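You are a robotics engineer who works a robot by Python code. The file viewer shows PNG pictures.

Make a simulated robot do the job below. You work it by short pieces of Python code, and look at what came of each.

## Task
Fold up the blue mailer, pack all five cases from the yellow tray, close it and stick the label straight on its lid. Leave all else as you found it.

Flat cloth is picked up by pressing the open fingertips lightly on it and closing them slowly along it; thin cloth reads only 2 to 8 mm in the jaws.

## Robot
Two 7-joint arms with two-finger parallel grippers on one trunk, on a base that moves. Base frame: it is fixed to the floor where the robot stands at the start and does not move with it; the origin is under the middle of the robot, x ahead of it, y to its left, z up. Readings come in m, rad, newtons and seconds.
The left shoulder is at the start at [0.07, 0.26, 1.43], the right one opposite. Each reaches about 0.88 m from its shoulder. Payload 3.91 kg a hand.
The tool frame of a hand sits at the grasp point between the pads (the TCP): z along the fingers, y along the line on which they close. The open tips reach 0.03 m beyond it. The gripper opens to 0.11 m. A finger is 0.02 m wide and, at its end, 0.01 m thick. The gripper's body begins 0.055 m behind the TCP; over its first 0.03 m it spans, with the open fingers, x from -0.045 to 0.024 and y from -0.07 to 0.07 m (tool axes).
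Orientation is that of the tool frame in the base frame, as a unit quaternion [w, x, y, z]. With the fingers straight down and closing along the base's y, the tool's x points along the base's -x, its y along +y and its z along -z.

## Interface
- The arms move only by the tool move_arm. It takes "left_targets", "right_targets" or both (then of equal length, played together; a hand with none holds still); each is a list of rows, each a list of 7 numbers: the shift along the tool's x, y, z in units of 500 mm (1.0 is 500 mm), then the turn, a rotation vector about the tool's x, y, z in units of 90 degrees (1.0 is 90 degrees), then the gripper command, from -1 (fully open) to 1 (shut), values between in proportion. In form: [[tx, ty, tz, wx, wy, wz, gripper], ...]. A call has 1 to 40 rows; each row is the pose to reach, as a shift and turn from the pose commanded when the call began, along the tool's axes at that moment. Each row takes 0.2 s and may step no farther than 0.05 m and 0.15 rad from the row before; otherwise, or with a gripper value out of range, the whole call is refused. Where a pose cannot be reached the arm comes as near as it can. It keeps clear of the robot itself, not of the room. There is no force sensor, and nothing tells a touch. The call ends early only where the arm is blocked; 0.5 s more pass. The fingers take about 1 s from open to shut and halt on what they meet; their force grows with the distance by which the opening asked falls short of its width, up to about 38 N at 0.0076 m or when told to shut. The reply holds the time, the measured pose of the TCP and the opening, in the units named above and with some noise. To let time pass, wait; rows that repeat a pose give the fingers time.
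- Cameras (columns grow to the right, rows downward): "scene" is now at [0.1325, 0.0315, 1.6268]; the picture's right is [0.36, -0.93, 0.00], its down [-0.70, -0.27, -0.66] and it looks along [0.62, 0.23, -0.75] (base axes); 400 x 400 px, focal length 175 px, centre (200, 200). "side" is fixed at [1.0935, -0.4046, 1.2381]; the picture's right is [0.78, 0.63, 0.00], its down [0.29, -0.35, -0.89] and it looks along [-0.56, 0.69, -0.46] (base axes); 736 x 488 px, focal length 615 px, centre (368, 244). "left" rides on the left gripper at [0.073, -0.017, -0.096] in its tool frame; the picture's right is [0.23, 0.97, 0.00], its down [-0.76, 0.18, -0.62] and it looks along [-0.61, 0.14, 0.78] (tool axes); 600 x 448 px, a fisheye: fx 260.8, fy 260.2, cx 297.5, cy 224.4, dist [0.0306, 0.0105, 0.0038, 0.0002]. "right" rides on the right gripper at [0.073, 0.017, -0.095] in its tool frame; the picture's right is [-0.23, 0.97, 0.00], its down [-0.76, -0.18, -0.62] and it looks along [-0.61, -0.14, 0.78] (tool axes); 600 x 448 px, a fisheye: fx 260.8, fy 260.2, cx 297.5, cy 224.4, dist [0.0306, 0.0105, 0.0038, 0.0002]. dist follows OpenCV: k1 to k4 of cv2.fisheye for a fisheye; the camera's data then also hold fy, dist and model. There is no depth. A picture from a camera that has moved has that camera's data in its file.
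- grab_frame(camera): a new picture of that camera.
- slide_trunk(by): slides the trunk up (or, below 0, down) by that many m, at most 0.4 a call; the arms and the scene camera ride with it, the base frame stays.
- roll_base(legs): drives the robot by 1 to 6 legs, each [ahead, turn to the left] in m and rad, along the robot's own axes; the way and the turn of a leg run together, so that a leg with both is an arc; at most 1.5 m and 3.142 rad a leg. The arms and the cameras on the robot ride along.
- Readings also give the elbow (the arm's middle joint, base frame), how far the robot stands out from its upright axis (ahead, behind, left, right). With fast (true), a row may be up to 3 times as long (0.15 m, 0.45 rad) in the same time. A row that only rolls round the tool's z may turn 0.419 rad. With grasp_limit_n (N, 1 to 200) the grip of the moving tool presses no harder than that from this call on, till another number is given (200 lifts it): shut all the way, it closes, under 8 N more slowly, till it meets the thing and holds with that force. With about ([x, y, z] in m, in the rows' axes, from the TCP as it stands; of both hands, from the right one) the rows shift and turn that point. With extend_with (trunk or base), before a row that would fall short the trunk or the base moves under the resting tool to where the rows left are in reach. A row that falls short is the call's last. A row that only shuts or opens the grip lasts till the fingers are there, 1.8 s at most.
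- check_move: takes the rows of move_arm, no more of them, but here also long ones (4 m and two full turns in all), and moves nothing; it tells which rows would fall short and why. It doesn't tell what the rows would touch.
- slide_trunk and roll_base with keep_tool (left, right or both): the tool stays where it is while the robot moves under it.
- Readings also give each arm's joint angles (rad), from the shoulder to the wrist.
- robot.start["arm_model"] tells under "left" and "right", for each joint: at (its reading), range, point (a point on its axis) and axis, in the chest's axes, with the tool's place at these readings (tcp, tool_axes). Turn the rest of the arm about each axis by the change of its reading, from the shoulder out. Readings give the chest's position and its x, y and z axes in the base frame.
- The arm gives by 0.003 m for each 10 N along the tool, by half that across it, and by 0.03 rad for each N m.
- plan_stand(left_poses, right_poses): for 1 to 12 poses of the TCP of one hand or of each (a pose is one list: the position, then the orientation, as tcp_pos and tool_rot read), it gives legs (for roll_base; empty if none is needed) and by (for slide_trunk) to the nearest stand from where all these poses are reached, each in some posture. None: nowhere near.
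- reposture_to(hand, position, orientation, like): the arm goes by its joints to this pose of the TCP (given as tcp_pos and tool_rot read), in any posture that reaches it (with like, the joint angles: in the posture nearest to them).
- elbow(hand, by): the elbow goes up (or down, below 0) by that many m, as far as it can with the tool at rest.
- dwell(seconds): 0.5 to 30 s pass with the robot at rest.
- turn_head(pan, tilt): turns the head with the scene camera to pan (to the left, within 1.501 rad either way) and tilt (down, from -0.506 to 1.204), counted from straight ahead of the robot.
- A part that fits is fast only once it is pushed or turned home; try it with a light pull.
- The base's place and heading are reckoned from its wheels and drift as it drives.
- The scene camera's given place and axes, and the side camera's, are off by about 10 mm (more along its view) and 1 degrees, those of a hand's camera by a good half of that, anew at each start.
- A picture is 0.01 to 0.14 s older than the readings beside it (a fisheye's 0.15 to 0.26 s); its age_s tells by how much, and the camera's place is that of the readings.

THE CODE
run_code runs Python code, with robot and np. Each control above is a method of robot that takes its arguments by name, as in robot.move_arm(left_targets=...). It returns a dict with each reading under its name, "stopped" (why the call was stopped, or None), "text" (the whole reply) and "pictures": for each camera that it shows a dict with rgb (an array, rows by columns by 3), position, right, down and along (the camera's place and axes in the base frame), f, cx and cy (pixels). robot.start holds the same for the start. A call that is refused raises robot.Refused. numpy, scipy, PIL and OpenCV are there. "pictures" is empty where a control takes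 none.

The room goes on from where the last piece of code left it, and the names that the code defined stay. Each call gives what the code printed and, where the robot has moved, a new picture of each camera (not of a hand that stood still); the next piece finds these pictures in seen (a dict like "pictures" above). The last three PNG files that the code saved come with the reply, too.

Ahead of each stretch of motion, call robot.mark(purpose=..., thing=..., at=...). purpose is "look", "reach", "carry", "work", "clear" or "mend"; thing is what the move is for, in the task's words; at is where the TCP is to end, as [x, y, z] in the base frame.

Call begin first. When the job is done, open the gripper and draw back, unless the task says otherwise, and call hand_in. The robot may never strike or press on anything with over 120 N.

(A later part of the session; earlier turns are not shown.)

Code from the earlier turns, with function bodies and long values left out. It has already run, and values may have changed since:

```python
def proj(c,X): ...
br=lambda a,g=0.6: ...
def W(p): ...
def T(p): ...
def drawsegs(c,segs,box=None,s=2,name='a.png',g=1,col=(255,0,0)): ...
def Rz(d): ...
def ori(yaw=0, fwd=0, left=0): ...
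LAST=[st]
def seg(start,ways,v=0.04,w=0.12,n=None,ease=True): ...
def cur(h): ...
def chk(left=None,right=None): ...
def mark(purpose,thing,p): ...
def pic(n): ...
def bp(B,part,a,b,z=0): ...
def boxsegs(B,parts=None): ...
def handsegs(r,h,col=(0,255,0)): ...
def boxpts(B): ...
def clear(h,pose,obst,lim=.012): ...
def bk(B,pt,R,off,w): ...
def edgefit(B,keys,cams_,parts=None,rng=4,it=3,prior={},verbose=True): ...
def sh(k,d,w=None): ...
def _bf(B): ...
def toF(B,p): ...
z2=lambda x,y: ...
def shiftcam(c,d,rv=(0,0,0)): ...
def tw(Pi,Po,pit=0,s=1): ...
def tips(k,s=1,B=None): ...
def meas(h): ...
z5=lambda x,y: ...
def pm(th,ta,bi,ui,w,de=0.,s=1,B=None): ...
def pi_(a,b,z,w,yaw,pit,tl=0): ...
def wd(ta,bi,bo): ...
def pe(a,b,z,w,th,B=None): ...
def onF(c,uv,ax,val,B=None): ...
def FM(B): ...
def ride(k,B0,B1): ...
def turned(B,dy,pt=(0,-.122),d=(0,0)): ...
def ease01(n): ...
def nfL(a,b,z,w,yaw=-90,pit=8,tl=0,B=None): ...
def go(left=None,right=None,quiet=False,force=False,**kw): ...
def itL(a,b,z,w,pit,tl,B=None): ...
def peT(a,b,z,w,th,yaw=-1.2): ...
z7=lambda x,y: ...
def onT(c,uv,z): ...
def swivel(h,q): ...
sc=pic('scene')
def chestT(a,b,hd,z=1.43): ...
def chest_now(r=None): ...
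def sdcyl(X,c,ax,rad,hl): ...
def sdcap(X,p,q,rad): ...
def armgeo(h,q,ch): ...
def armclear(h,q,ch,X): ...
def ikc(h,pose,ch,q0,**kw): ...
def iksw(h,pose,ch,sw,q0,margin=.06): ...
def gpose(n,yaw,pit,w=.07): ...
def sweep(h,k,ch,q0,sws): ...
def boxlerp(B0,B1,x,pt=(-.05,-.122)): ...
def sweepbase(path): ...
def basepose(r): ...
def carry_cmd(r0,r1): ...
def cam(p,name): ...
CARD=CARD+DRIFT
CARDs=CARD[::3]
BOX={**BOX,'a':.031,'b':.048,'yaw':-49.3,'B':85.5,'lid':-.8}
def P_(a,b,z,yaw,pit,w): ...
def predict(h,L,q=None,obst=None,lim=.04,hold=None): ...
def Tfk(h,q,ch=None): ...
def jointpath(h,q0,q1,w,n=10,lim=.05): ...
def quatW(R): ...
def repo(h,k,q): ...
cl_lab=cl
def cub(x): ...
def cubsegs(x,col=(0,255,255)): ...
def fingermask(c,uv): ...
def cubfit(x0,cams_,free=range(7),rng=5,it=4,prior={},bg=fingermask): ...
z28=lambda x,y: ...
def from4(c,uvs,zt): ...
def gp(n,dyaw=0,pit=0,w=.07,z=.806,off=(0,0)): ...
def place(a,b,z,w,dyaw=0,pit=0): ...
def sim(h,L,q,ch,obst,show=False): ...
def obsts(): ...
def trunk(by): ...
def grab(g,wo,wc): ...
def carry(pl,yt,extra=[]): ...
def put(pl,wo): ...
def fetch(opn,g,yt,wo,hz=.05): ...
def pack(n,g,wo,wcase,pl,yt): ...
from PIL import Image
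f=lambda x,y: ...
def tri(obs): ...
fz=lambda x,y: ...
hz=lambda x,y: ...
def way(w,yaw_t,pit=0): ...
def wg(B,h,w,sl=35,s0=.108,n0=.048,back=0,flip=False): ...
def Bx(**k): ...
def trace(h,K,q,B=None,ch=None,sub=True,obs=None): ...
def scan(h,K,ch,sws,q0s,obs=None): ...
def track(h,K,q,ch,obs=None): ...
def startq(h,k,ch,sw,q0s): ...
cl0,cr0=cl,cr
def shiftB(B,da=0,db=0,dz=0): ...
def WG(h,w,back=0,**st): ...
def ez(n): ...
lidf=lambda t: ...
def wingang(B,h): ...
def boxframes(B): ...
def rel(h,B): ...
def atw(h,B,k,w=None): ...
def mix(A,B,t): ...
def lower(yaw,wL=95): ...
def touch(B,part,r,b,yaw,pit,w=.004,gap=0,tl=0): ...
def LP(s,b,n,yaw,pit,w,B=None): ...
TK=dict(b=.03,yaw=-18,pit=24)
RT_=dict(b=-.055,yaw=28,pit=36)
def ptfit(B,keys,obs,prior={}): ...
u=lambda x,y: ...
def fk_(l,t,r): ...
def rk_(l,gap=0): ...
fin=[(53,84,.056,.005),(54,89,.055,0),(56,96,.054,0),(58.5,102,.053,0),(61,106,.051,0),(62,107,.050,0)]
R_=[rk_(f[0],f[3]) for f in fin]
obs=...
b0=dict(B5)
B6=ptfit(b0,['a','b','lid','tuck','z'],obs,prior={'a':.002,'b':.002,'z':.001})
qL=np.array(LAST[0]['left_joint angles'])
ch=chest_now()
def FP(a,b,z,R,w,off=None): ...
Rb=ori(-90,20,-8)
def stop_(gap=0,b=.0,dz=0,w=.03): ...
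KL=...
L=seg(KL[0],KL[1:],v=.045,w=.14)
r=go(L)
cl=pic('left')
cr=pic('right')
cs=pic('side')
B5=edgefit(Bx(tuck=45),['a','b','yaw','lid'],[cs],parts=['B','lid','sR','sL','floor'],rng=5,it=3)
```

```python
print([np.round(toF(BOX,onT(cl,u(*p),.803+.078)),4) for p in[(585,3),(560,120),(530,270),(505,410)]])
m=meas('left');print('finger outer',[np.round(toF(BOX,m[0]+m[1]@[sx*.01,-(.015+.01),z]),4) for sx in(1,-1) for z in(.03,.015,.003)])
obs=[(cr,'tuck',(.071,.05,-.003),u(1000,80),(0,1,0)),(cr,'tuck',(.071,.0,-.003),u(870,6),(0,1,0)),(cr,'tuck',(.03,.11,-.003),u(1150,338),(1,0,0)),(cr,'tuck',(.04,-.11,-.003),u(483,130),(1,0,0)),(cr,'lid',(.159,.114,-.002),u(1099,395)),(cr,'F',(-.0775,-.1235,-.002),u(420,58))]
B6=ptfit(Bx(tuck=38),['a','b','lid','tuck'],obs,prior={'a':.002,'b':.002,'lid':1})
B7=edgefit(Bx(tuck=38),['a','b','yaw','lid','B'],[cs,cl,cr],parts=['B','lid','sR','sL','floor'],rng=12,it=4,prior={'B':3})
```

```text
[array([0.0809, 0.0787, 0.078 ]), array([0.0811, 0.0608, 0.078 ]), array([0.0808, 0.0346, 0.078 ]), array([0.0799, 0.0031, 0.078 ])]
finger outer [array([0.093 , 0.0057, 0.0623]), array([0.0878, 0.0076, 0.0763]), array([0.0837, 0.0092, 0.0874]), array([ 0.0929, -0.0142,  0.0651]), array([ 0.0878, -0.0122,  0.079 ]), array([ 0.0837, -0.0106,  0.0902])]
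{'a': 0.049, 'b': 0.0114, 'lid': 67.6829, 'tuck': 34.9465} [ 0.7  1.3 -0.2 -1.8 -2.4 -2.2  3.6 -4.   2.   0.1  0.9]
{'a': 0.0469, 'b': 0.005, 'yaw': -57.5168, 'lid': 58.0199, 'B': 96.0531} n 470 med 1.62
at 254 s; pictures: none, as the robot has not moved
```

```python
BOX.update(lid=66.3,B=90,tuck=36)
RK=dict(b=-.008,yaw=8,pit=40)
def rt(l,t,r=.052,gap=0): return touch(shiftB(Bx(lid=l,tuck=t),-.002,.002,.0015),'tuck',r,gap=gap,**RK)
kr=cur('right')
KR=[kr,sh(kr,Rz(BOX['yaw'])@[-.012,.008,.010]),rt(66.3,36,.02,.014),rt(66.3,36,.05,.008)]
R1=seg(kr,KR[1:],v=.03,w=.1)
fin=[(66.3,42),(66,54),(65.5,66),(64.5,77),(62,86),(59,93),(57,100),(56.3,105),(56,107)]
R2=[rt(*f) for f in fin]
qR=np.array(LAST[0]['right_joint angles'])
q=sim('right',R1,qR,ch,{'box':np.concatenate([v for k,v in boxpts(BOX).items() if k in('lid','tuck')])},show=True)
q=trace('right',R2[::2],q,[Bx(lid=f[0],tuck=f[1]) for f in fin[::2]])
kl=stop_(-.003,-.003,0)
mark('work','tuck flap of the lid',R2[-1][0]);r=go(seg(cur('left'),[kl],n=2,ease=False),R1+R2)
cl=pic('left');cr=pic('right');cs=pic('side');cc=pic('scene')
B5=edgefit(Bx(lid=57,tuck=105),['a','b','yaw','lid'],[cs,cr],parts=['B','lid','sR','sL','floor','F'],rng=6,it=4)
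drawsegs(cr,boxsegs(B5,['tuck','F']),s=2.2,name='b.png',g=.6)
drawsegs(cs,boxsegs(B5,['sR','lid','tuck','B']),box=(170,100,500,400),s=3.6,name='c.png',g=.6)
```

```text
[-0.032  0.029  0.977] sw -35 j6 147 [ 0.7 -0.2 -0.8  1.3 -0.8 -1.2  1.1] ['box:f+ 7', 'box:f- 10']
[-0.031  0.05   0.98 ] sw -35 j5 150 [ 0.7 -0.2 -0.9  1.3 -0.8 -1.2  1.1] ['box:f+ 8', 'box:f- 8']
[-0.029  0.059  0.981] sw -36 j5 149 [ 0.7 -0.2 -0.9  1.4 -0.7 -1.3  1.2] ['box:f+ 11', 'box:f- 9']
[-0.026  0.067  0.982] sw -38 j5 149 [ 0.7 -0.2 -1.   1.4 -0.6 -1.3  1.3] ['box:f+ 12', 'box:f- 12']
[-0.024  0.076  0.982] sw -40 j5 150 [ 0.8 -0.2 -1.1  1.4 -0.5 -1.4  1.3] ['box:f+ 14', 'box:f- 13']
[-0.022  0.09   0.982] sw -43 j5 154 [ 0.8 -0.2 -1.2  1.4 -0.4 -1.4  1.4] ['box:f+ 17', 'box:f- 16']
[-0.031  0.112  0.975] sw -43 j5 160 [ 0.7 -0.2 -1.2  1.4 -0.4 -1.5  1.4] ['box:f+ 15', 'box:f- 14']
[-0.037  0.12   0.97 ] sw -43 j5 162 [ 0.7 -0.2 -1.2  1.4 -0.4 -1.5  1.5] ['box:f+ 12', 'box:f- 11']
arm (np.float64(0.147), 'j6', [-0.03, 0.03, 0.98]) err 0.0000 qmargin 0.19 sw -43 [ 0.7 -0.2 -1.2  1.4 -0.4 -1.5  1.5] ['box:f+ 11', 'box:f+ 12', 'box:f+ 14', 'box:f+ 15', 'box:f+ 17']
0 [-0.037  0.119  0.956] e 0.0000 sw -46 d 0.56 [ 0.74 -0.19 -1.29  1.41 -0.38 -1.45  1.48] j5 159 ['box:f+ 4', 'box:f- 4']
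1 [-0.03   0.11   0.937] e 0.0000 sw -49 d 0.58 [ 0.76 -0.19 -1.33  1.33 -0.34 -1.37  1.49] j5 167 ['box:f+ 6', 'box:f- 4']
2 [-0.023  0.099  0.937] e 0.0000 sw -49 d 0.59 [ 0.78 -0.2  -1.32  1.29 -0.35 -1.34  1.48] j5 157 ['box:f+ 6', 'box:f- 5']
3 [-0.016  0.089  0.945] e 0.0000 sw -49 d 0.59 [ 0.79 -0.21 -1.28  1.26 -0.36 -1.32  1.46] j5 151 ['box:f+ 6', 'box:f- 5']
4 [-0.013  0.084  0.945] e 0.0000 sw -49 d 0.59 [ 0.8  -0.21 -1.28  1.24 -0.36 -1.31  1.46] j5 147 ['box:f+ 6', 'box:f- 5']
t 258.3 stopped None chest z 1.3461
  left [ 0.1004 -0.0712  0.9053] off mm [0.4 0.8 1.9] deg [-0.3 -0.2  0.1] w 0.0299 q [ 1.35  0.18 -2.01  0.71 -0.73  0.06  0.8 ] el [0.05 0.24 1.25]
  right [-0.0157  0.0807  0.942 ] off mm [-2.3 -3.2 -2.7] deg [-0.   0.4 -1.3] w 0.0042 q [ 0.78 -0.22 -1.27  1.23 -0.3  -1.33  1.4 ] el [-0.4   0.12  1.1 ]
{'a': 0.047, 'b': 0.0102, 'yaw': -58.6933, 'lid': 57.8616} n 382 med 0.62
at 258 s; pictures: scene, right, left, side, b.png, c.png
```

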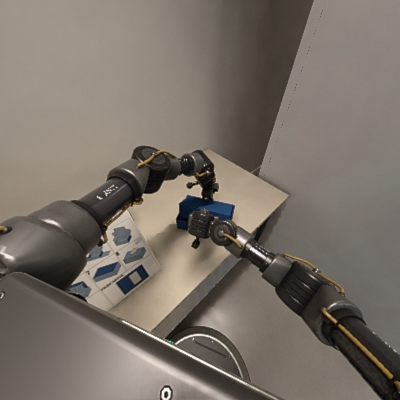

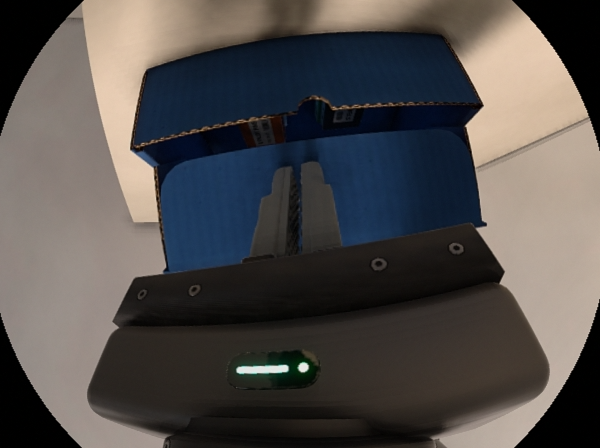

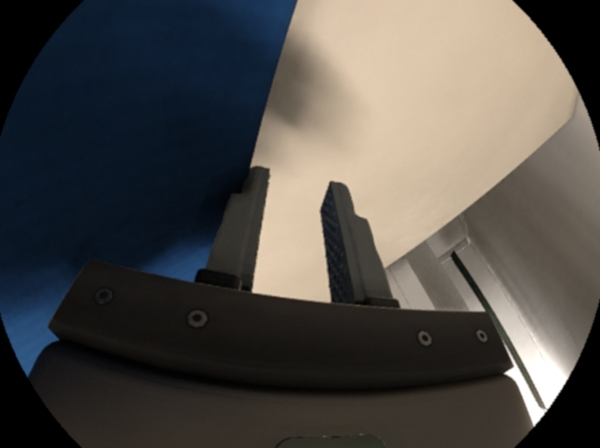

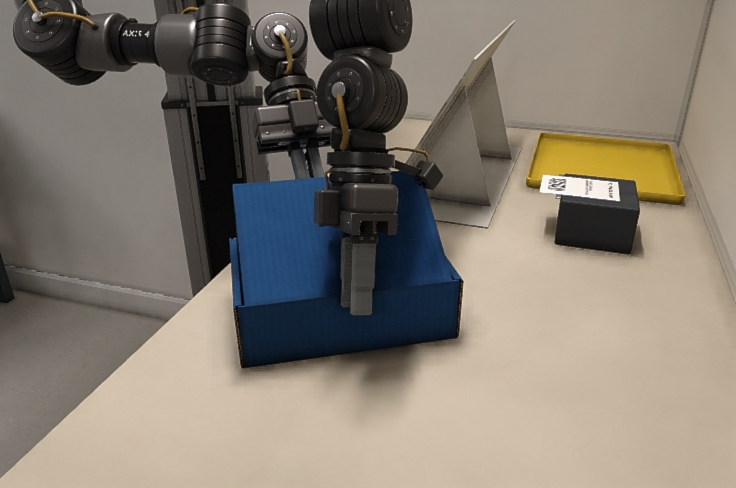

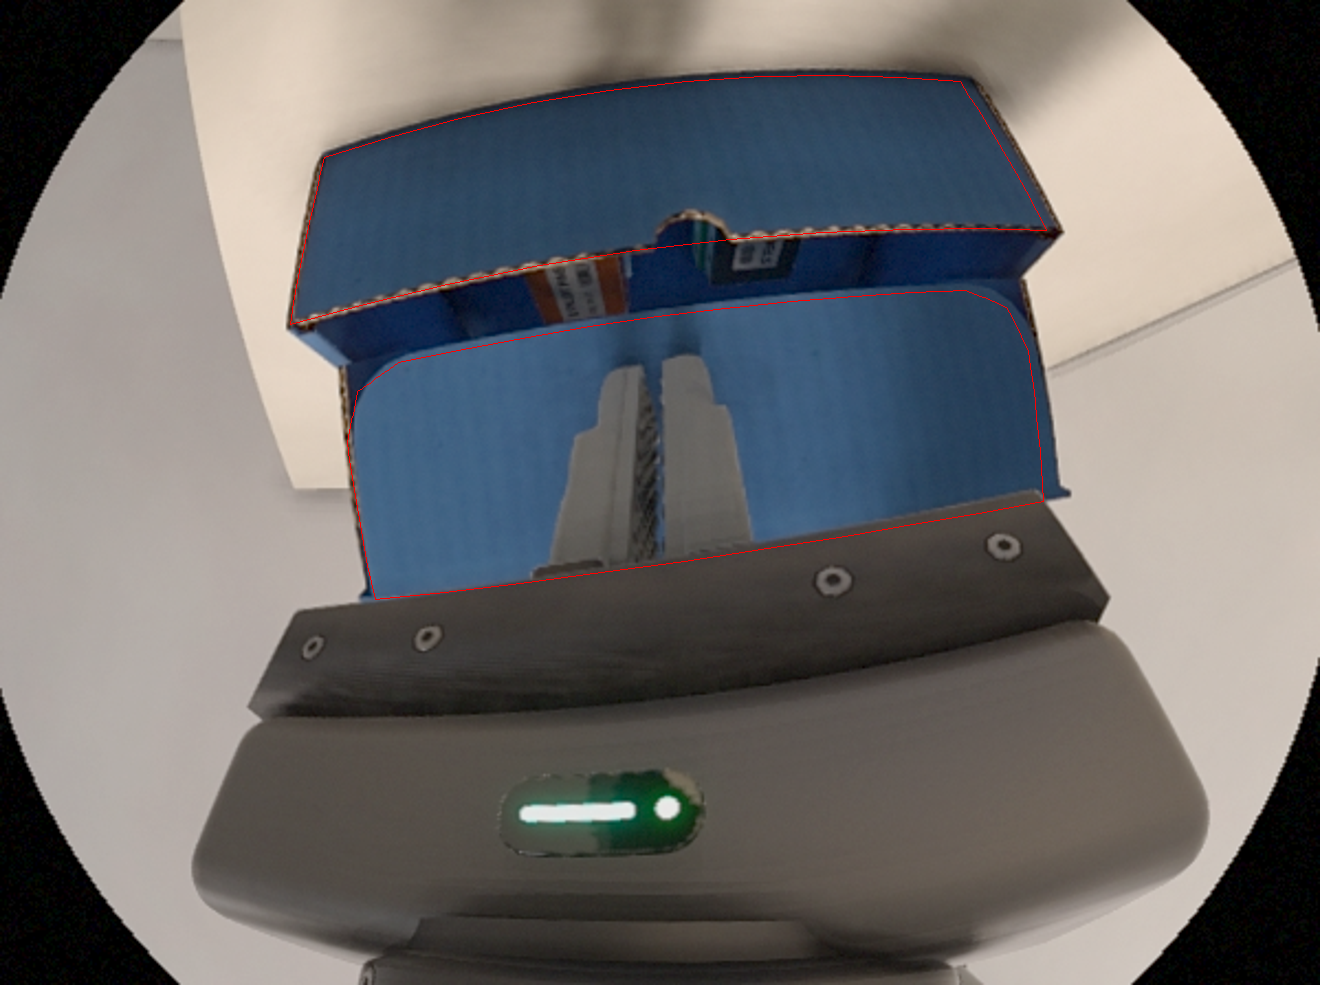

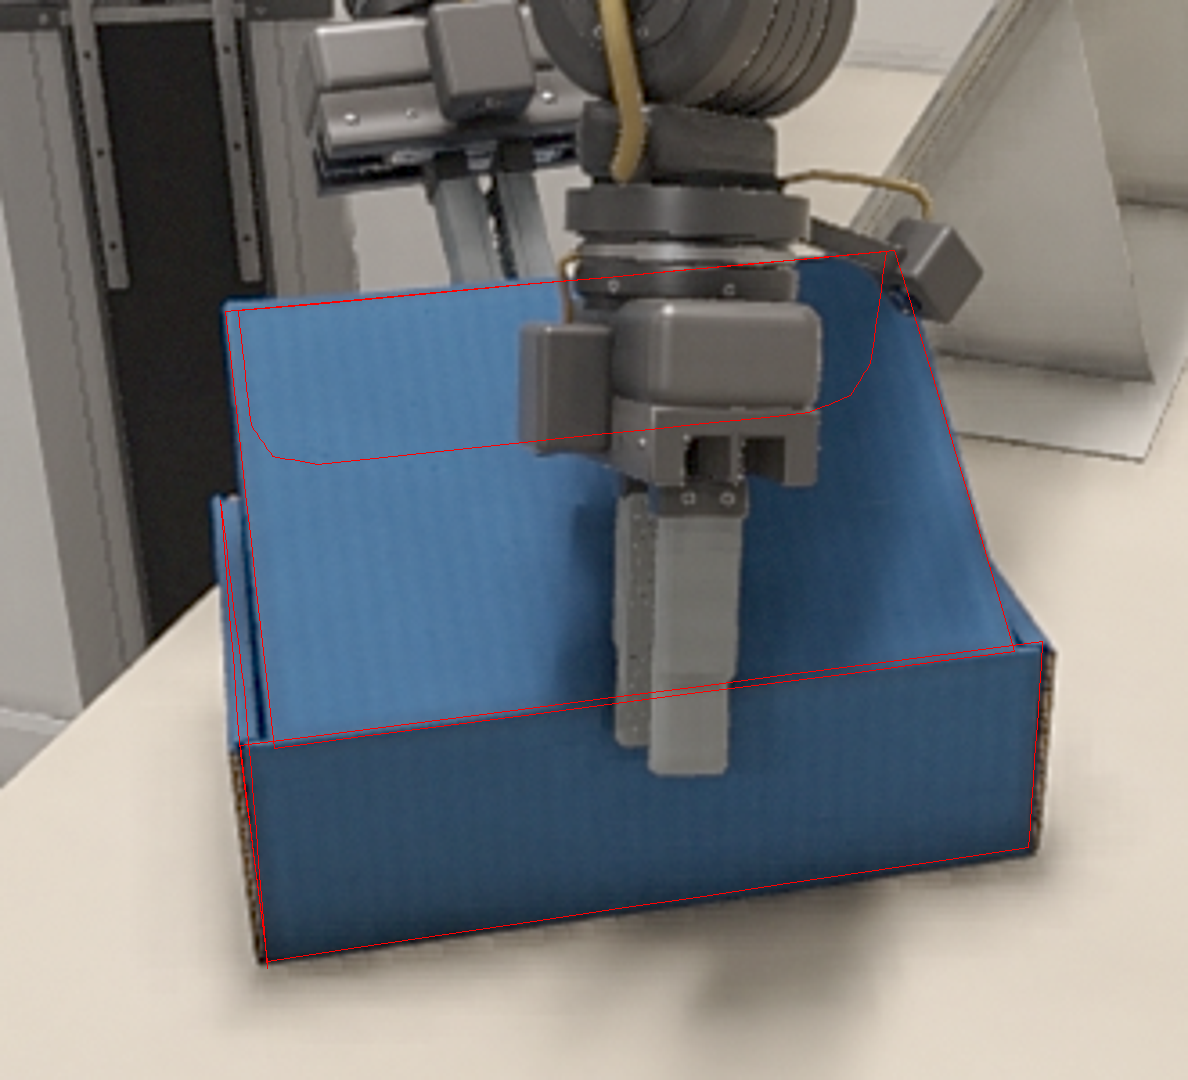

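```python
b0=dict(B5)
obs=[(cr,'tuck',(.071,.0,-.003),u(680,308),(0,1,0)),(cr,'tuck',(.071,.06,-.003),u(880,288),(0,1,0)),(cr,'tuck',(.071,-.06,-.003),u(480,338),(0,1,0)),(cr,'tuck',(.03,.11,-.003),u(1047,410),(1,0,0)),(cr,'tuck',(.03,-.11,-.003),u(360,500),(1,0,0)),(cr,'lid',(.159,.114,-.002),u(1070,492)),(cr,'F',(-.0775,-.1235,-.003),u(293,326)),(cr,'F',(-.0775,.1235,-.003),u(1058,229)),(cr,'F',(0,-.1235,-.003),u(324,153)),(cr,'F',(0,.1235,-.003),u(970,76))]
B6=ptfit(b0,['a','b','yaw','z','lid','tuck','F'],obs,prior={'a':.003,'b':.003,'z':.002,'lid':1,'F':2})
for B in(B5,B6):
    m=meas('right');C=np.array([toF(B,m[0]+m[1]@[sx*.01,sy*.012,.03]) for sx in(1,-1) for sy in(1,-1)])
    print('tip',np.round(toF(B,bp(B,'tuck',.071,0,-.003)),4),'wall',np.round(toF(B,bp(B,'F',-.0775,0,0)),4),'finger',np.round(C,4).tolist())
    for l in(62,66,70,72):
        b=dict(B);b['lid']=l;M=boxframes(b)['tuck']@np.linalg.inv(boxframes(B)['tuck']);c=m[0]+m[1]@[-.01,0,.03];d=(M@np.r_[c,1])[:3]-c
        print(l,'tip',np.round(toF(b,bp(b,'tuck',.071,0,-.003)),4),'low corner',np.round(toF(b,m[0]+m[1]@[.01,0,.03]+d),4))
```

```text
{'a': 0.0489, 'b': 0.0125, 'yaw': -58.2968, 'z': 0.8047, 'lid': 59.2934, 'tuck': 109.2122, 'F': 89.3279} [-0.4 -0.1  0.9  0.3 -0.2 -0.7  0.  -0.1 -0.3 -0.1 -0.1  0.4 -0.1  0.1 -0.2  0.6  0.8  0.9  1.4  0.7]
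tip [-0.0742  0.      0.093 ] wall [-0.0822  0.      0.0755] finger [[-0.0832, -0.0035, 0.1095], [-0.0796, -0.0272, 0.1096], [-0.0681, -0.0011, 0.1223], [-0.0644, -0.0248, 0.1224]]
62 tip [-0.075  -0.      0.0817] low corner [-0.0843 -0.0153  0.0988]
66 tip [-0.0749  0.      0.0708] low corner [-0.0864 -0.0153  0.0882]
70 tip [-0.0742  0.      0.0599] low corner [-0.0878 -0.0153  0.0775]
72 tip [-0.0735  0.      0.0545] low corner [-0.0881 -0.0153  0.0721]
tip [-0.0695 -0.      0.0878] wall [-0.0804 -0.      0.0755] finger [[-0.0823, -0.0057, 0.1078], [-0.0788, -0.0295, 0.1079], [-0.0671, -0.0034, 0.1206], [-0.0636, -0.0272, 0.1207]]
62 tip [-0.0698  0.      0.0807] low corner [-0.0825 -0.0176  0.1008]
66 tip [-0.0698  0.      0.0701] low corner [-0.0847 -0.0176  0.0904]
70 tip [-0.0689 -0.      0.0596] low corner [-0.0862 -0.0176  0.0798]
72 tip [-0.0683  0.      0.0543] low corner [-0.0867 -0.0176  0.0744]
at 258 s; pictures: none, as the robot has not moved
```

```python
BOX.update(a=.0475,b=.0108,yaw=-58.5,lid=58.3,tuck=106.5,B=90,F=88.7)
kr=cur('right');m=meas('right');c=m[0]+m[1]@[-.01,0,.03]
def dlid(l):
    M=boxframes(Bx(lid=l))['tuck']@np.linalg.inv(boxframes(BOX)['tuck']);return (M@np.r_[c,1])[:3]-c
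R_=[sh(kr,dlid(58.3+10.3*t)) for t in ez(4)]
mark('work','lid of the mailer',R_[-1][0]);r=go(right=R_)
cr=pic('right');cs=pic('side')
B5=edgefit(Bx(lid=68),['a','b','yaw','lid'],[cs,cr],parts=['B','lid','sR','sL','floor','F'],rng=6,it=4)
drawsegs(cr,boxsegs(B5,['tuck']),s=2.2,name='b.png',g=.6)
```

```text
t 259.5 stopped None chest z 1.3461
  left [ 0.1003 -0.071   0.9052] off mm [0.3 1.1 1.8] deg [-0.4 -0.1 -0. ] w 0.0298 q [ 1.35  0.19 -2.01  0.71 -0.73  0.06  0.8 ] el [0.06 0.24 1.25]
  right [-0.0171  0.0847  0.9159] off mm [-0.8 -4.2 -1.7] deg [-0.1  0.3 -1.2] w 0.0046 q [ 0.78 -0.22 -1.35  1.18 -0.24 -1.27  1.42] el [-0.4   0.12  1.09]
{'a': 0.0472, 'b': 0.0089, 'yaw': -58.6185, 'lid': 67.1202} n 377 med 0.61
at 260 s; pictures: scene, right, side, b.png
```

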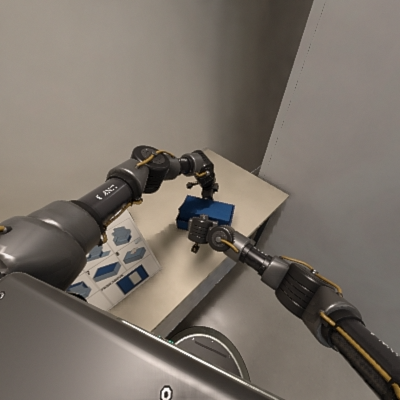

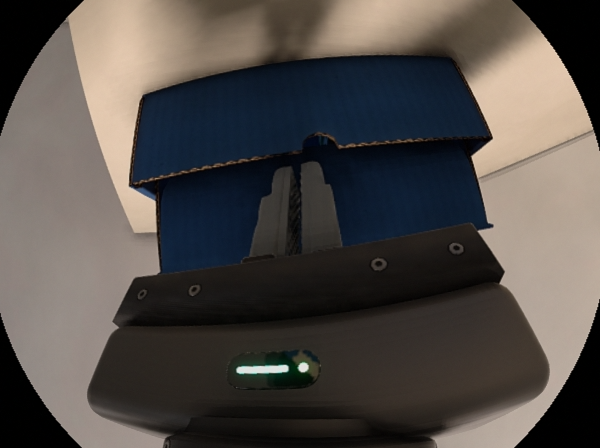

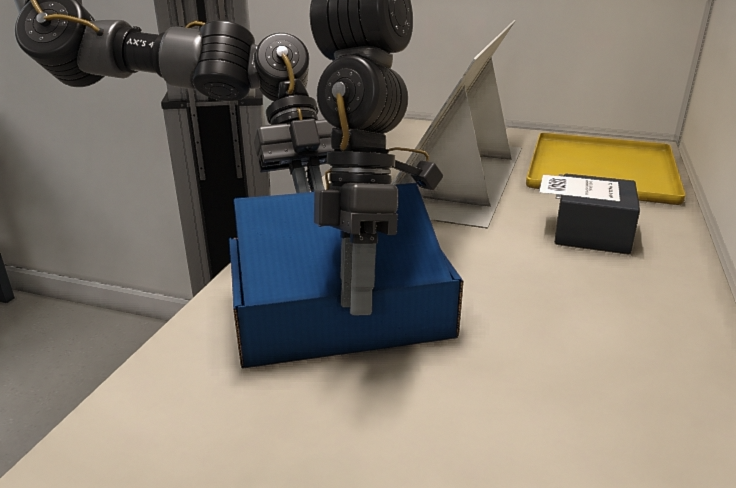

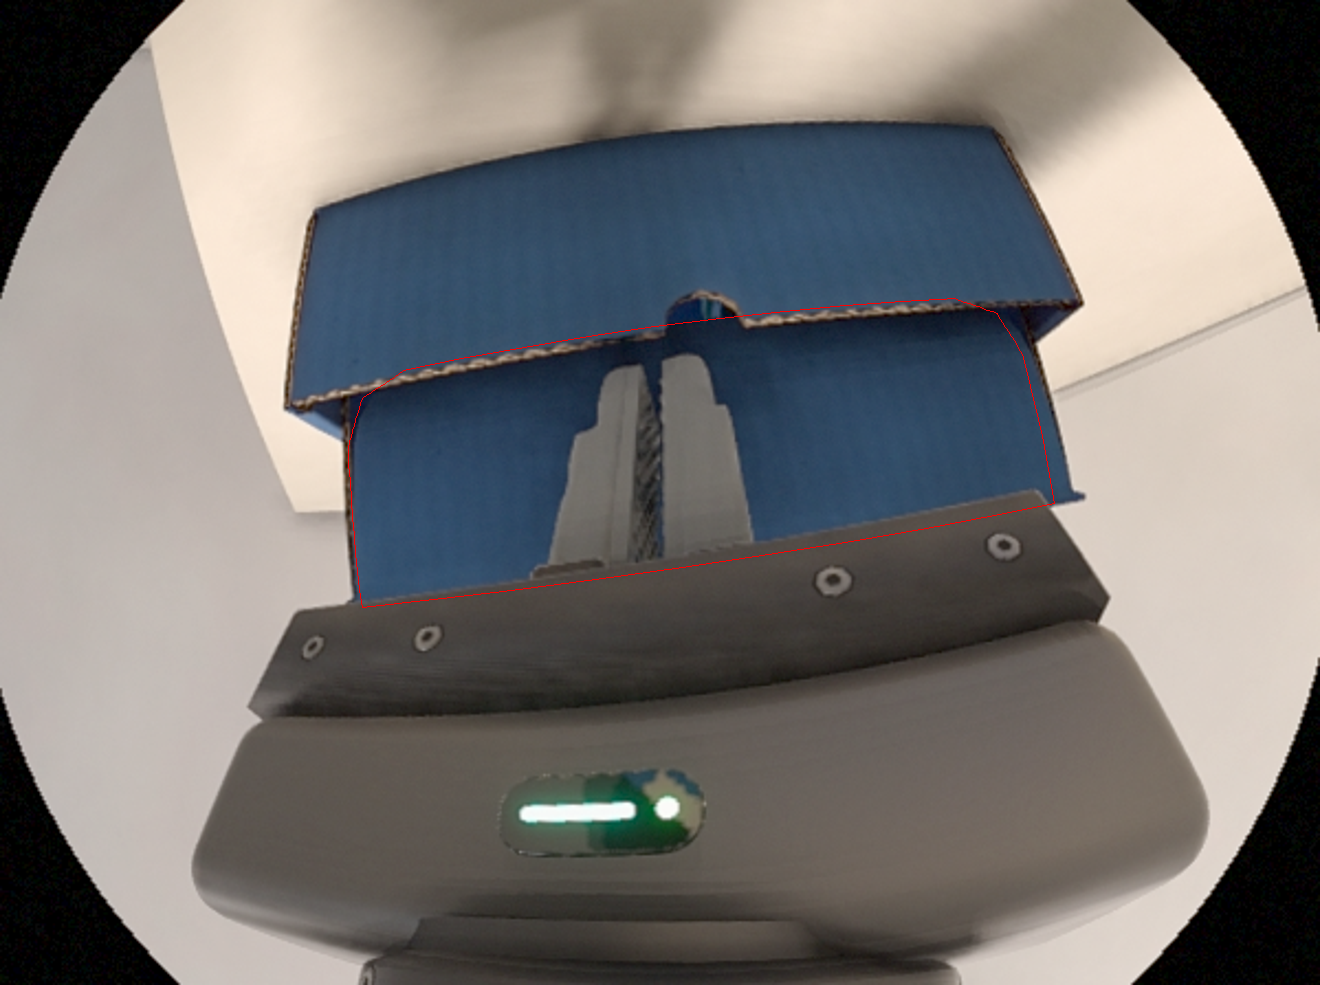

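```python
BOX.update(a=.0473,b=.010,yaw=-58.5,lid=68.3,tuck=100)
kr=cur('right');fv=lambda a,b,z:Rz(BOX['yaw'])@[a,b,z]
TOP=dict(b=-.004,yaw=8,pit=36)
def top(l,gap=0,r=.126): return touch(shiftB(Bx(lid=l),-.002,.002,.0015),'lid',r,gap=gap,**TOP)
KR=[sh(kr,fv(-.006,0,-.003)),sh(kr,fv(-.02,0,.008)),sh(kr,fv(-.018,0,.05)),top(68.3,.014,.15),top(68.3,.004)]
R1=seg(kr,KR[:2],n=3,ease=False)+seg(KR[1],KR[2:],v=.03,ease=False)
R2=[top(68.3+21.7*t) for t in ez(6)]
qR=np.array(LAST[0]['right_joint angles'])
q=sim('right',R1,qR,ch,{'box':np.concatenate([v for k,v in boxpts(BOX).items() if k in('lid','tuck','F')])},show=True)
mark('work','lid of the mailer',R2[-1][0]);r=go(right=R1+R2)
cr=pic('right');cs=pic('side');cl=pic('left')
B5=edgefit(Bx(lid=90,tuck=90),['a','b','yaw','lid'],[cs,cr],parts=['B','lid','sR','sL','floor','F'],rng=5,it=4)
drawsegs(cr,boxsegs(B5,['lid']),s=2.2,name='b.png',g=.6)
drawsegs(cs,boxsegs(B5,['lid']),box=(190,170,490,390),s=4.4,name='c.png',g=.6)
```

```text
[-0.02   0.095  0.915] sw -50 j5 148 [ 0.8 -0.2 -1.4  1.2 -0.2 -1.3  1.4] ['box:f+ 10', 'box:f- 7']
[-0.024  0.102  0.919] sw -49 j5 154 [ 0.8 -0.2 -1.4  1.3 -0.2 -1.3  1.4] ['box:f+ 17', 'box:f- 15']
[-0.027  0.106  0.926] sw -48 j5 161 [ 0.8 -0.2 -1.3  1.3 -0.3 -1.3  1.4] []
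[-0.027  0.106  0.95 ] sw -45 j5 175 [ 0.7 -0.2 -1.3  1.3 -0.3 -1.4  1.4] []
[-0.022  0.101  0.972] sw -42 j5 185 [ 0.7 -0.2 -1.2  1.4 -0.3 -1.4  1.4] []
[-0.007  0.083  0.98 ] sw -39 j5 178 [ 0.8 -0.3 -1.1  1.3 -0.4 -1.4  1.3] ['box:f+ 19', 'box:f- 18']
[0.009 0.064 0.982] sw -39 j5 169 [ 0.8 -0.3 -1.1  1.1 -0.4 -1.4  1.3] ['box:f+ 15', 'box:f- 16']
[0.017 0.05  0.964] sw -41 j5 150 [ 0.8 -0.3 -1.1  1.  -0.3 -1.3  1.3] ['box:f+ 6', 'box:f- 7', 'box:F+ 18', 'box:F- 19']
arm (np.float64(0.148), 'j5', [-0.02, 0.1, 0.91]) err 0.0000 qmargin 0.07 sw -41 [ 0.8 -0.3 -1.1  1.  -0.3 -1.3  1.3] ['box:F+ 18', 'box:F- 19', 'box:f+ 10', 'box:f+ 15', 'box:f+ 17']
t 263.2 stopped None chest z 1.3462
  left [ 0.0995 -0.0704  0.9042] off mm [-0.6  1.6  0.8] deg [-0.1  0.   0. ] w 0.0298 q [ 1.35  0.18 -2.01  0.71 -0.74  0.06  0.8 ] el [0.05 0.24 1.25]
  right [0.0077 0.0572 0.9077] off mm [-2.4 -5.  -3.9] deg [-0.1  0.2 -1.1] w 0.0046 q [ 0.88 -0.32 -1.29  0.89 -0.45 -1.12  1.58] el [-0.36  0.13  1.13]
{'a': 0.0466, 'b': 0.0124, 'yaw': -58.3835, 'lid': 87.3563} n 529 med 1.12
at 263 s; pictures: scene, right, side, b.png, c.png
```

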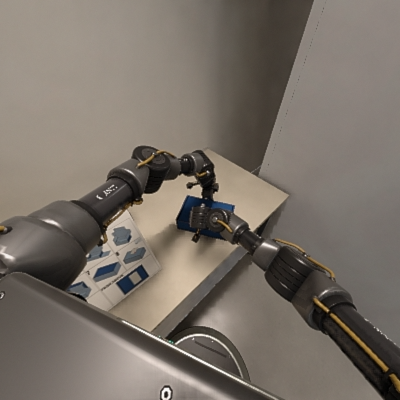

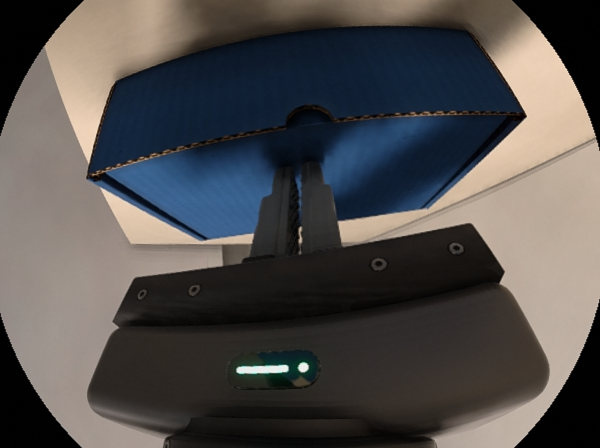

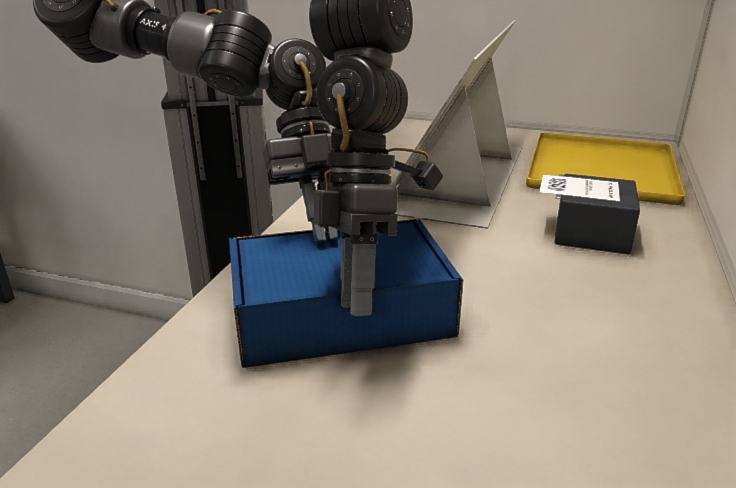

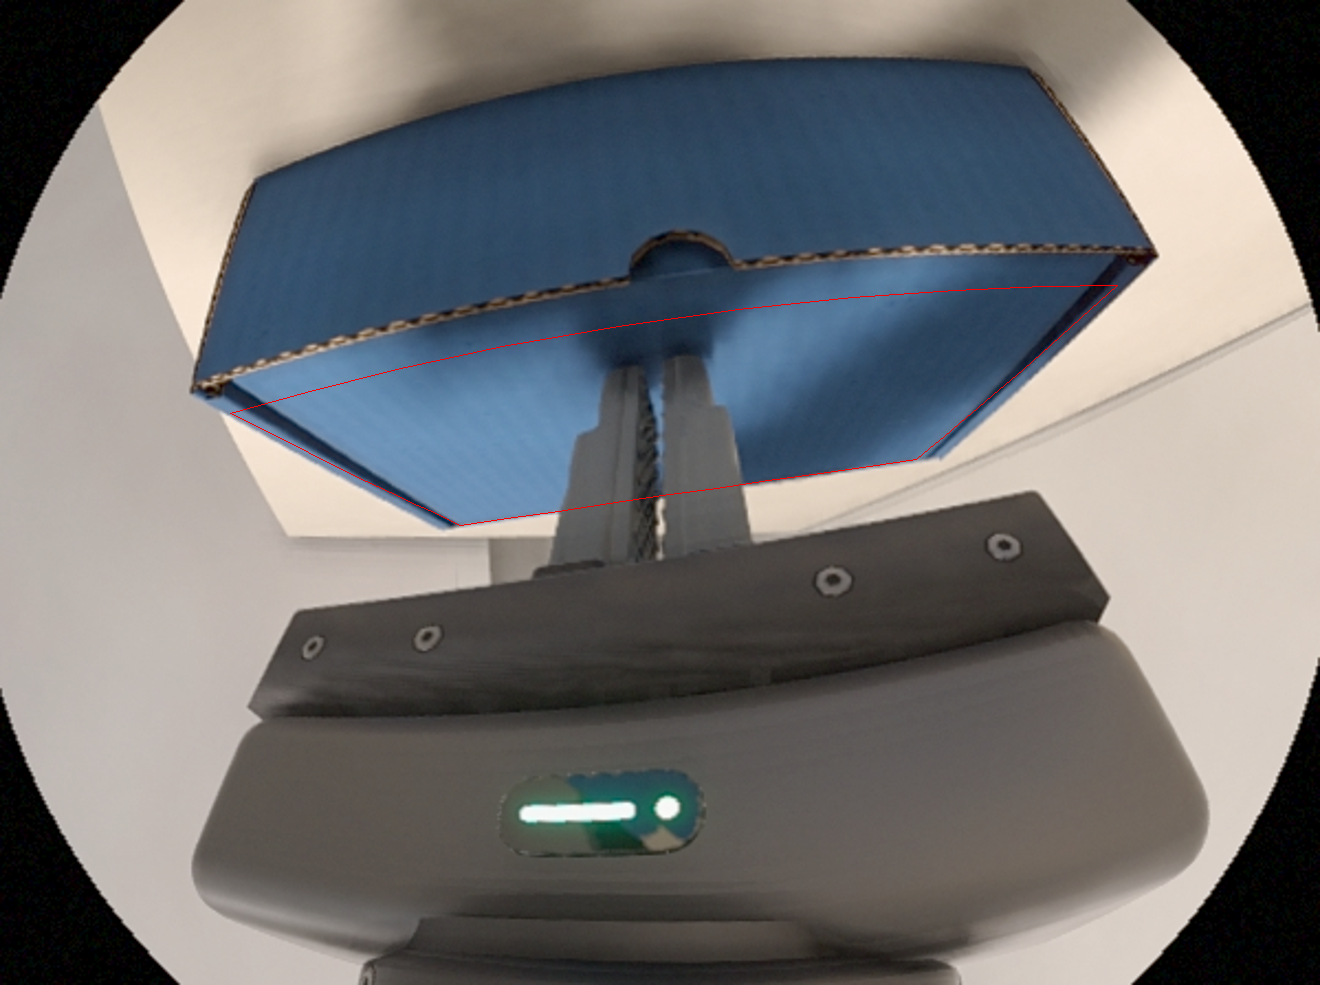

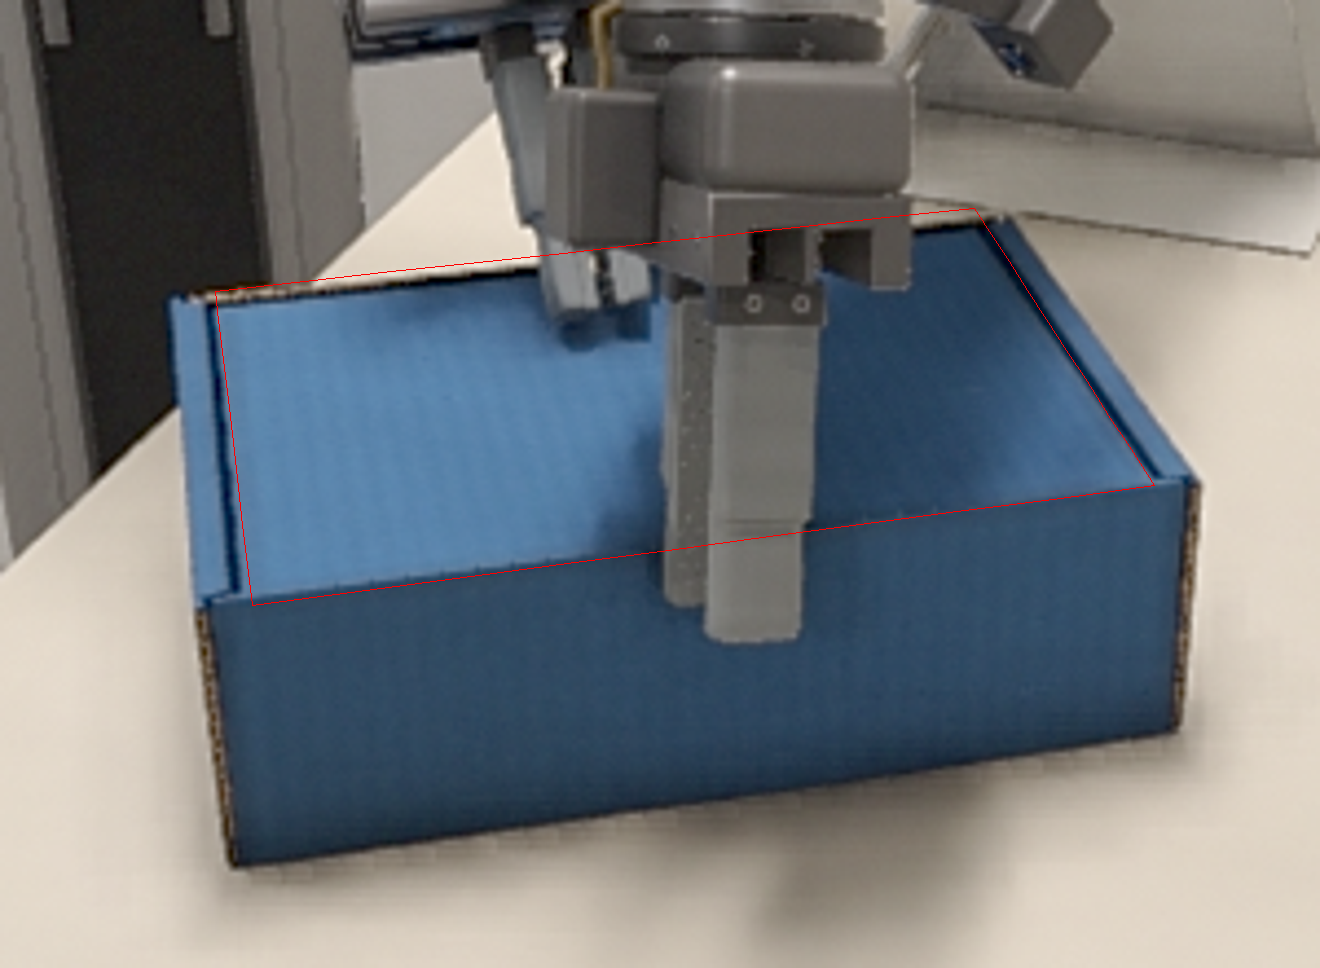

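```python
BOX.update(a=.047,b=.0105,yaw=-58.5,lid=91,tuck=89)
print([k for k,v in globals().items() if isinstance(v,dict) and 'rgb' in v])
Image.fromarray(br(cl_lab['rgb'],.8)).resize((1500,1120),Image.LANCZOS).save('a.png')
Image.fromarray(br(cs['rgb'],.8)).crop((520,155,660,265)).resize((1260,990),Image.LANCZOS).save('b.png')
Image.fromarray(cr0['rgb']).crop((340,160,540,300)).resize((1400,980),Image.LANCZOS).save('c.png')
print(T(np.array(cl_lab['position'])))
```

```text
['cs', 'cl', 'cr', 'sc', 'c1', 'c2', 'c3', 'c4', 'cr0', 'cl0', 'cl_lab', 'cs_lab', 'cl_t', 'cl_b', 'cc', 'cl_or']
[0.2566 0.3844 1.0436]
at 263 s; pictures: a.png, b.png, c.png
```

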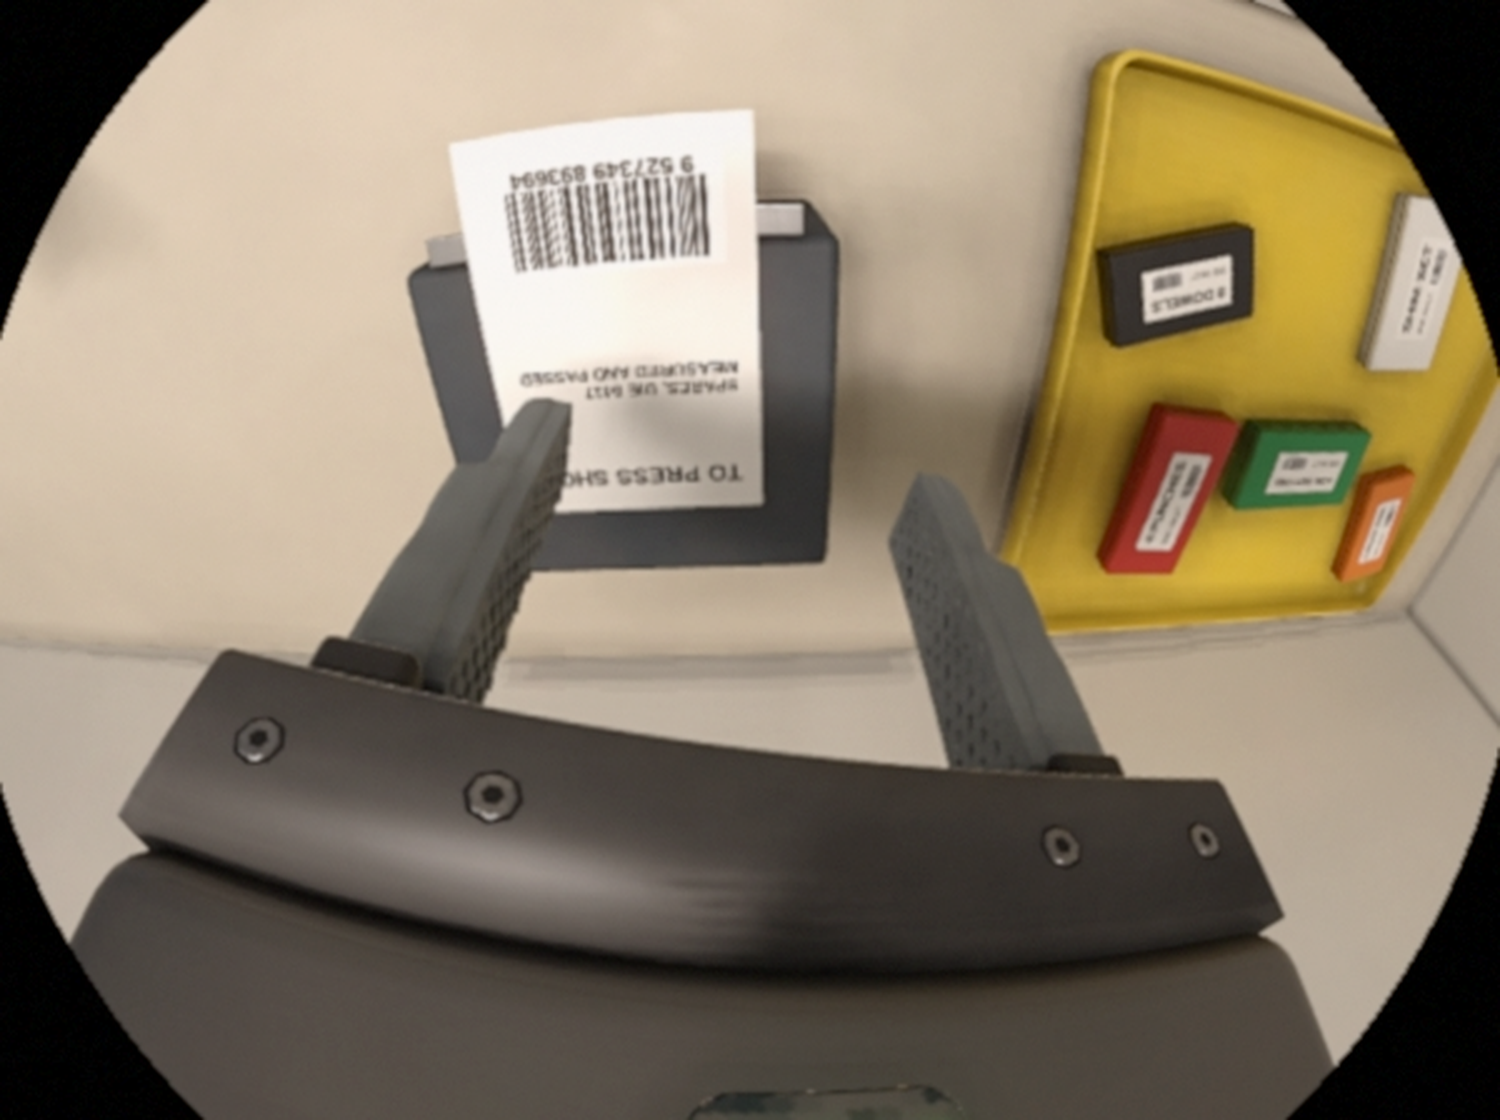

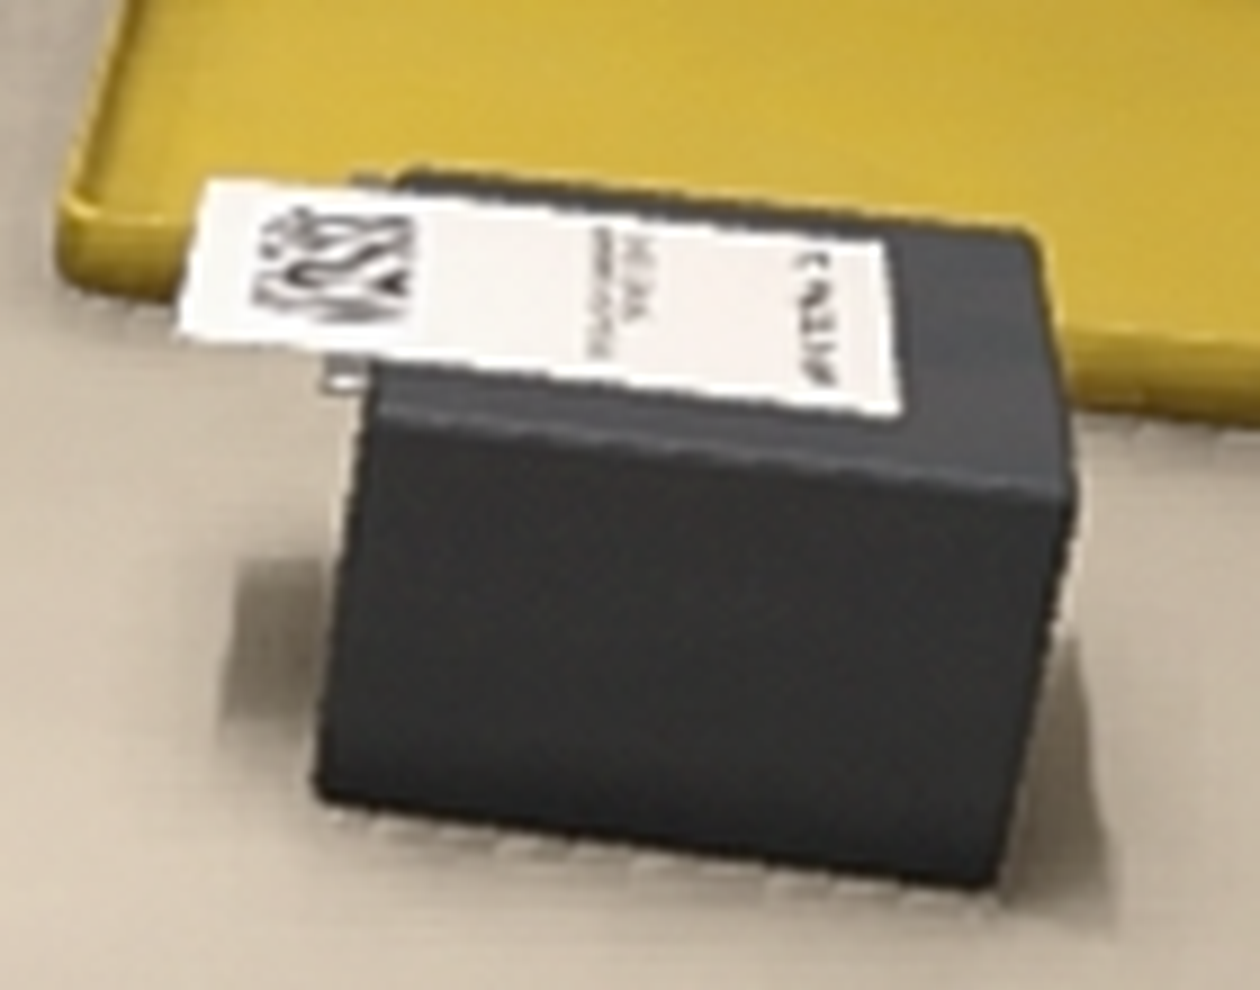

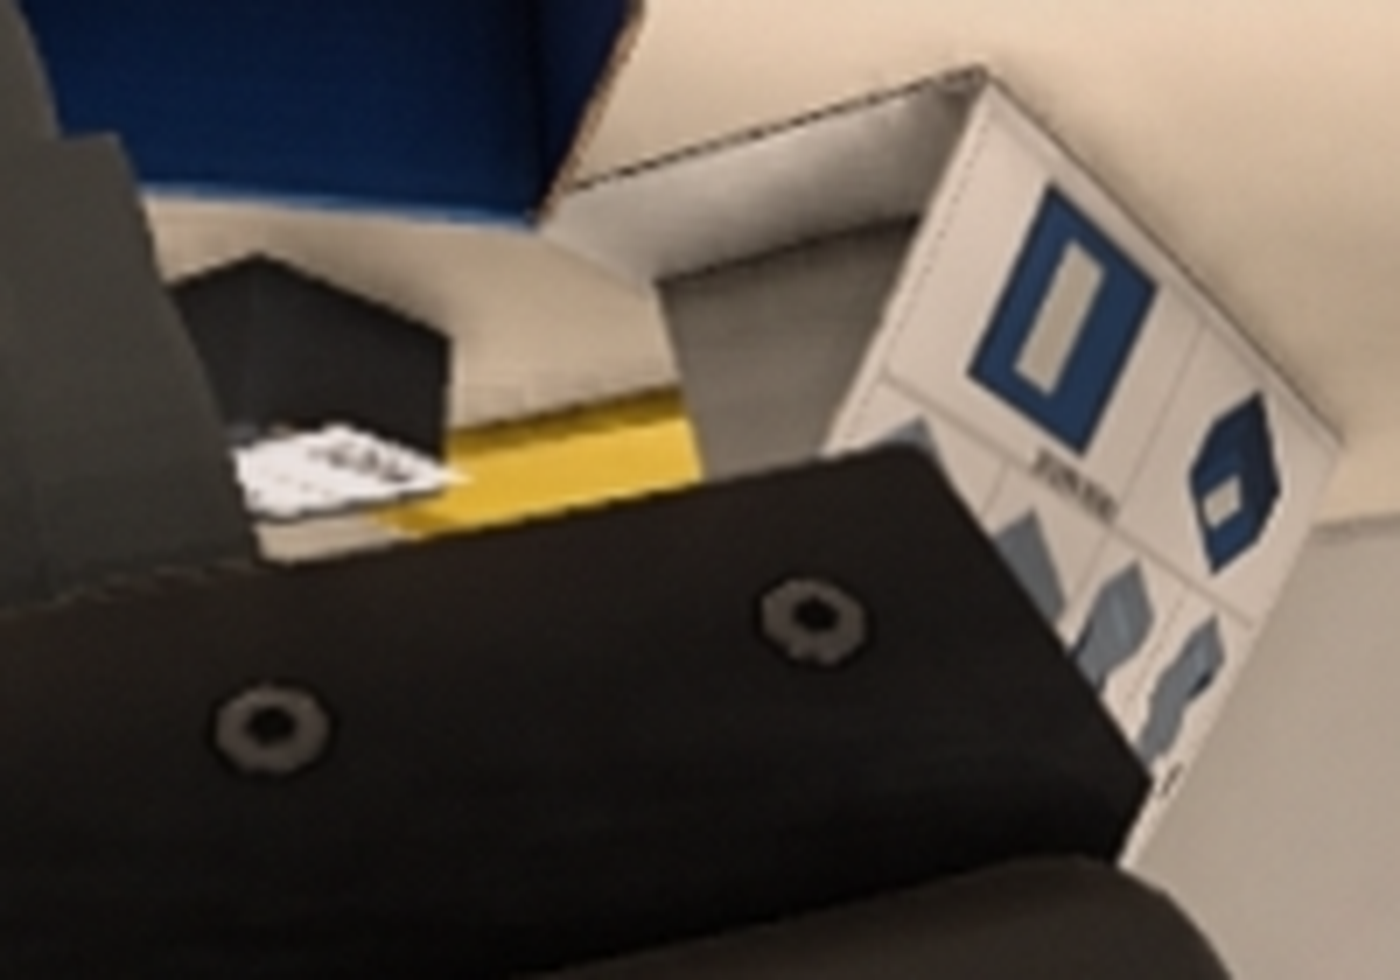

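```python
print(CARD.min(0),CARD.max(0))
def rect(c,o,ex,ey,w,h,s=2600):
    X,Y=np.meshgrid(np.arange(int(w*s))/s,np.arange(int(h*s))/s);P=np.array(o)+X[...,None]*np.array(ex)+Y[...,None]*np.array(ey)
    uv=proj(c,W(P.reshape(-1,3))).reshape(*X.shape,2).astype(np.float32)
    import cv2;return cv2.remap(c['rgb'],uv[...,0],uv[...,1],cv2.INTER_CUBIC)
dn=np.array([-.148,0,-.26]);Lc=np.linalg.norm(dn);dn/=Lc
for n in['sc','c1','c2','c3','c4','cc']:
    c=globals()[n];print(n,c['rgb'].shape,np.round(T(np.array(c['position'])),2),np.round(proj(c,W(np.array([[.03,.38,.85]]))),0))
ims=[rect(c,[.148,.75,1.06],[0,-1,0],dn,.46,.32) for c in(cc,sc)]
Image.fromarray(np.vstack(ims)).save('a.png')
Image.fromarray(br(rect(cr0,[.148,.75,1.06],[0,-1,0],dn,.46,.32),.8)).save('b.png')
```

```text
[-0.005  0.312  0.8  ] [0.199 0.732 1.063]
sc (400, 400, 3) [-0.46  0.16  1.63] [[156. 228.]]
c1 (488, 736, 3) [ 0.28 -0.6   1.23] [[407. 172.]]
c2 (448, 600, 3) [-0.18  0.03  0.9 ] [[461. 342.]]
c3 (448, 600, 3) [-0.18 -0.18  0.96] [[276. 412.]]
c4 (400, 400, 3) [-0.46  0.16  1.63] [[156. 228.]]
cc (400, 400, 3) [-0.33  0.38  1.54] [[140. 264.]]
at 263 s; pictures: a.png, b.png
```

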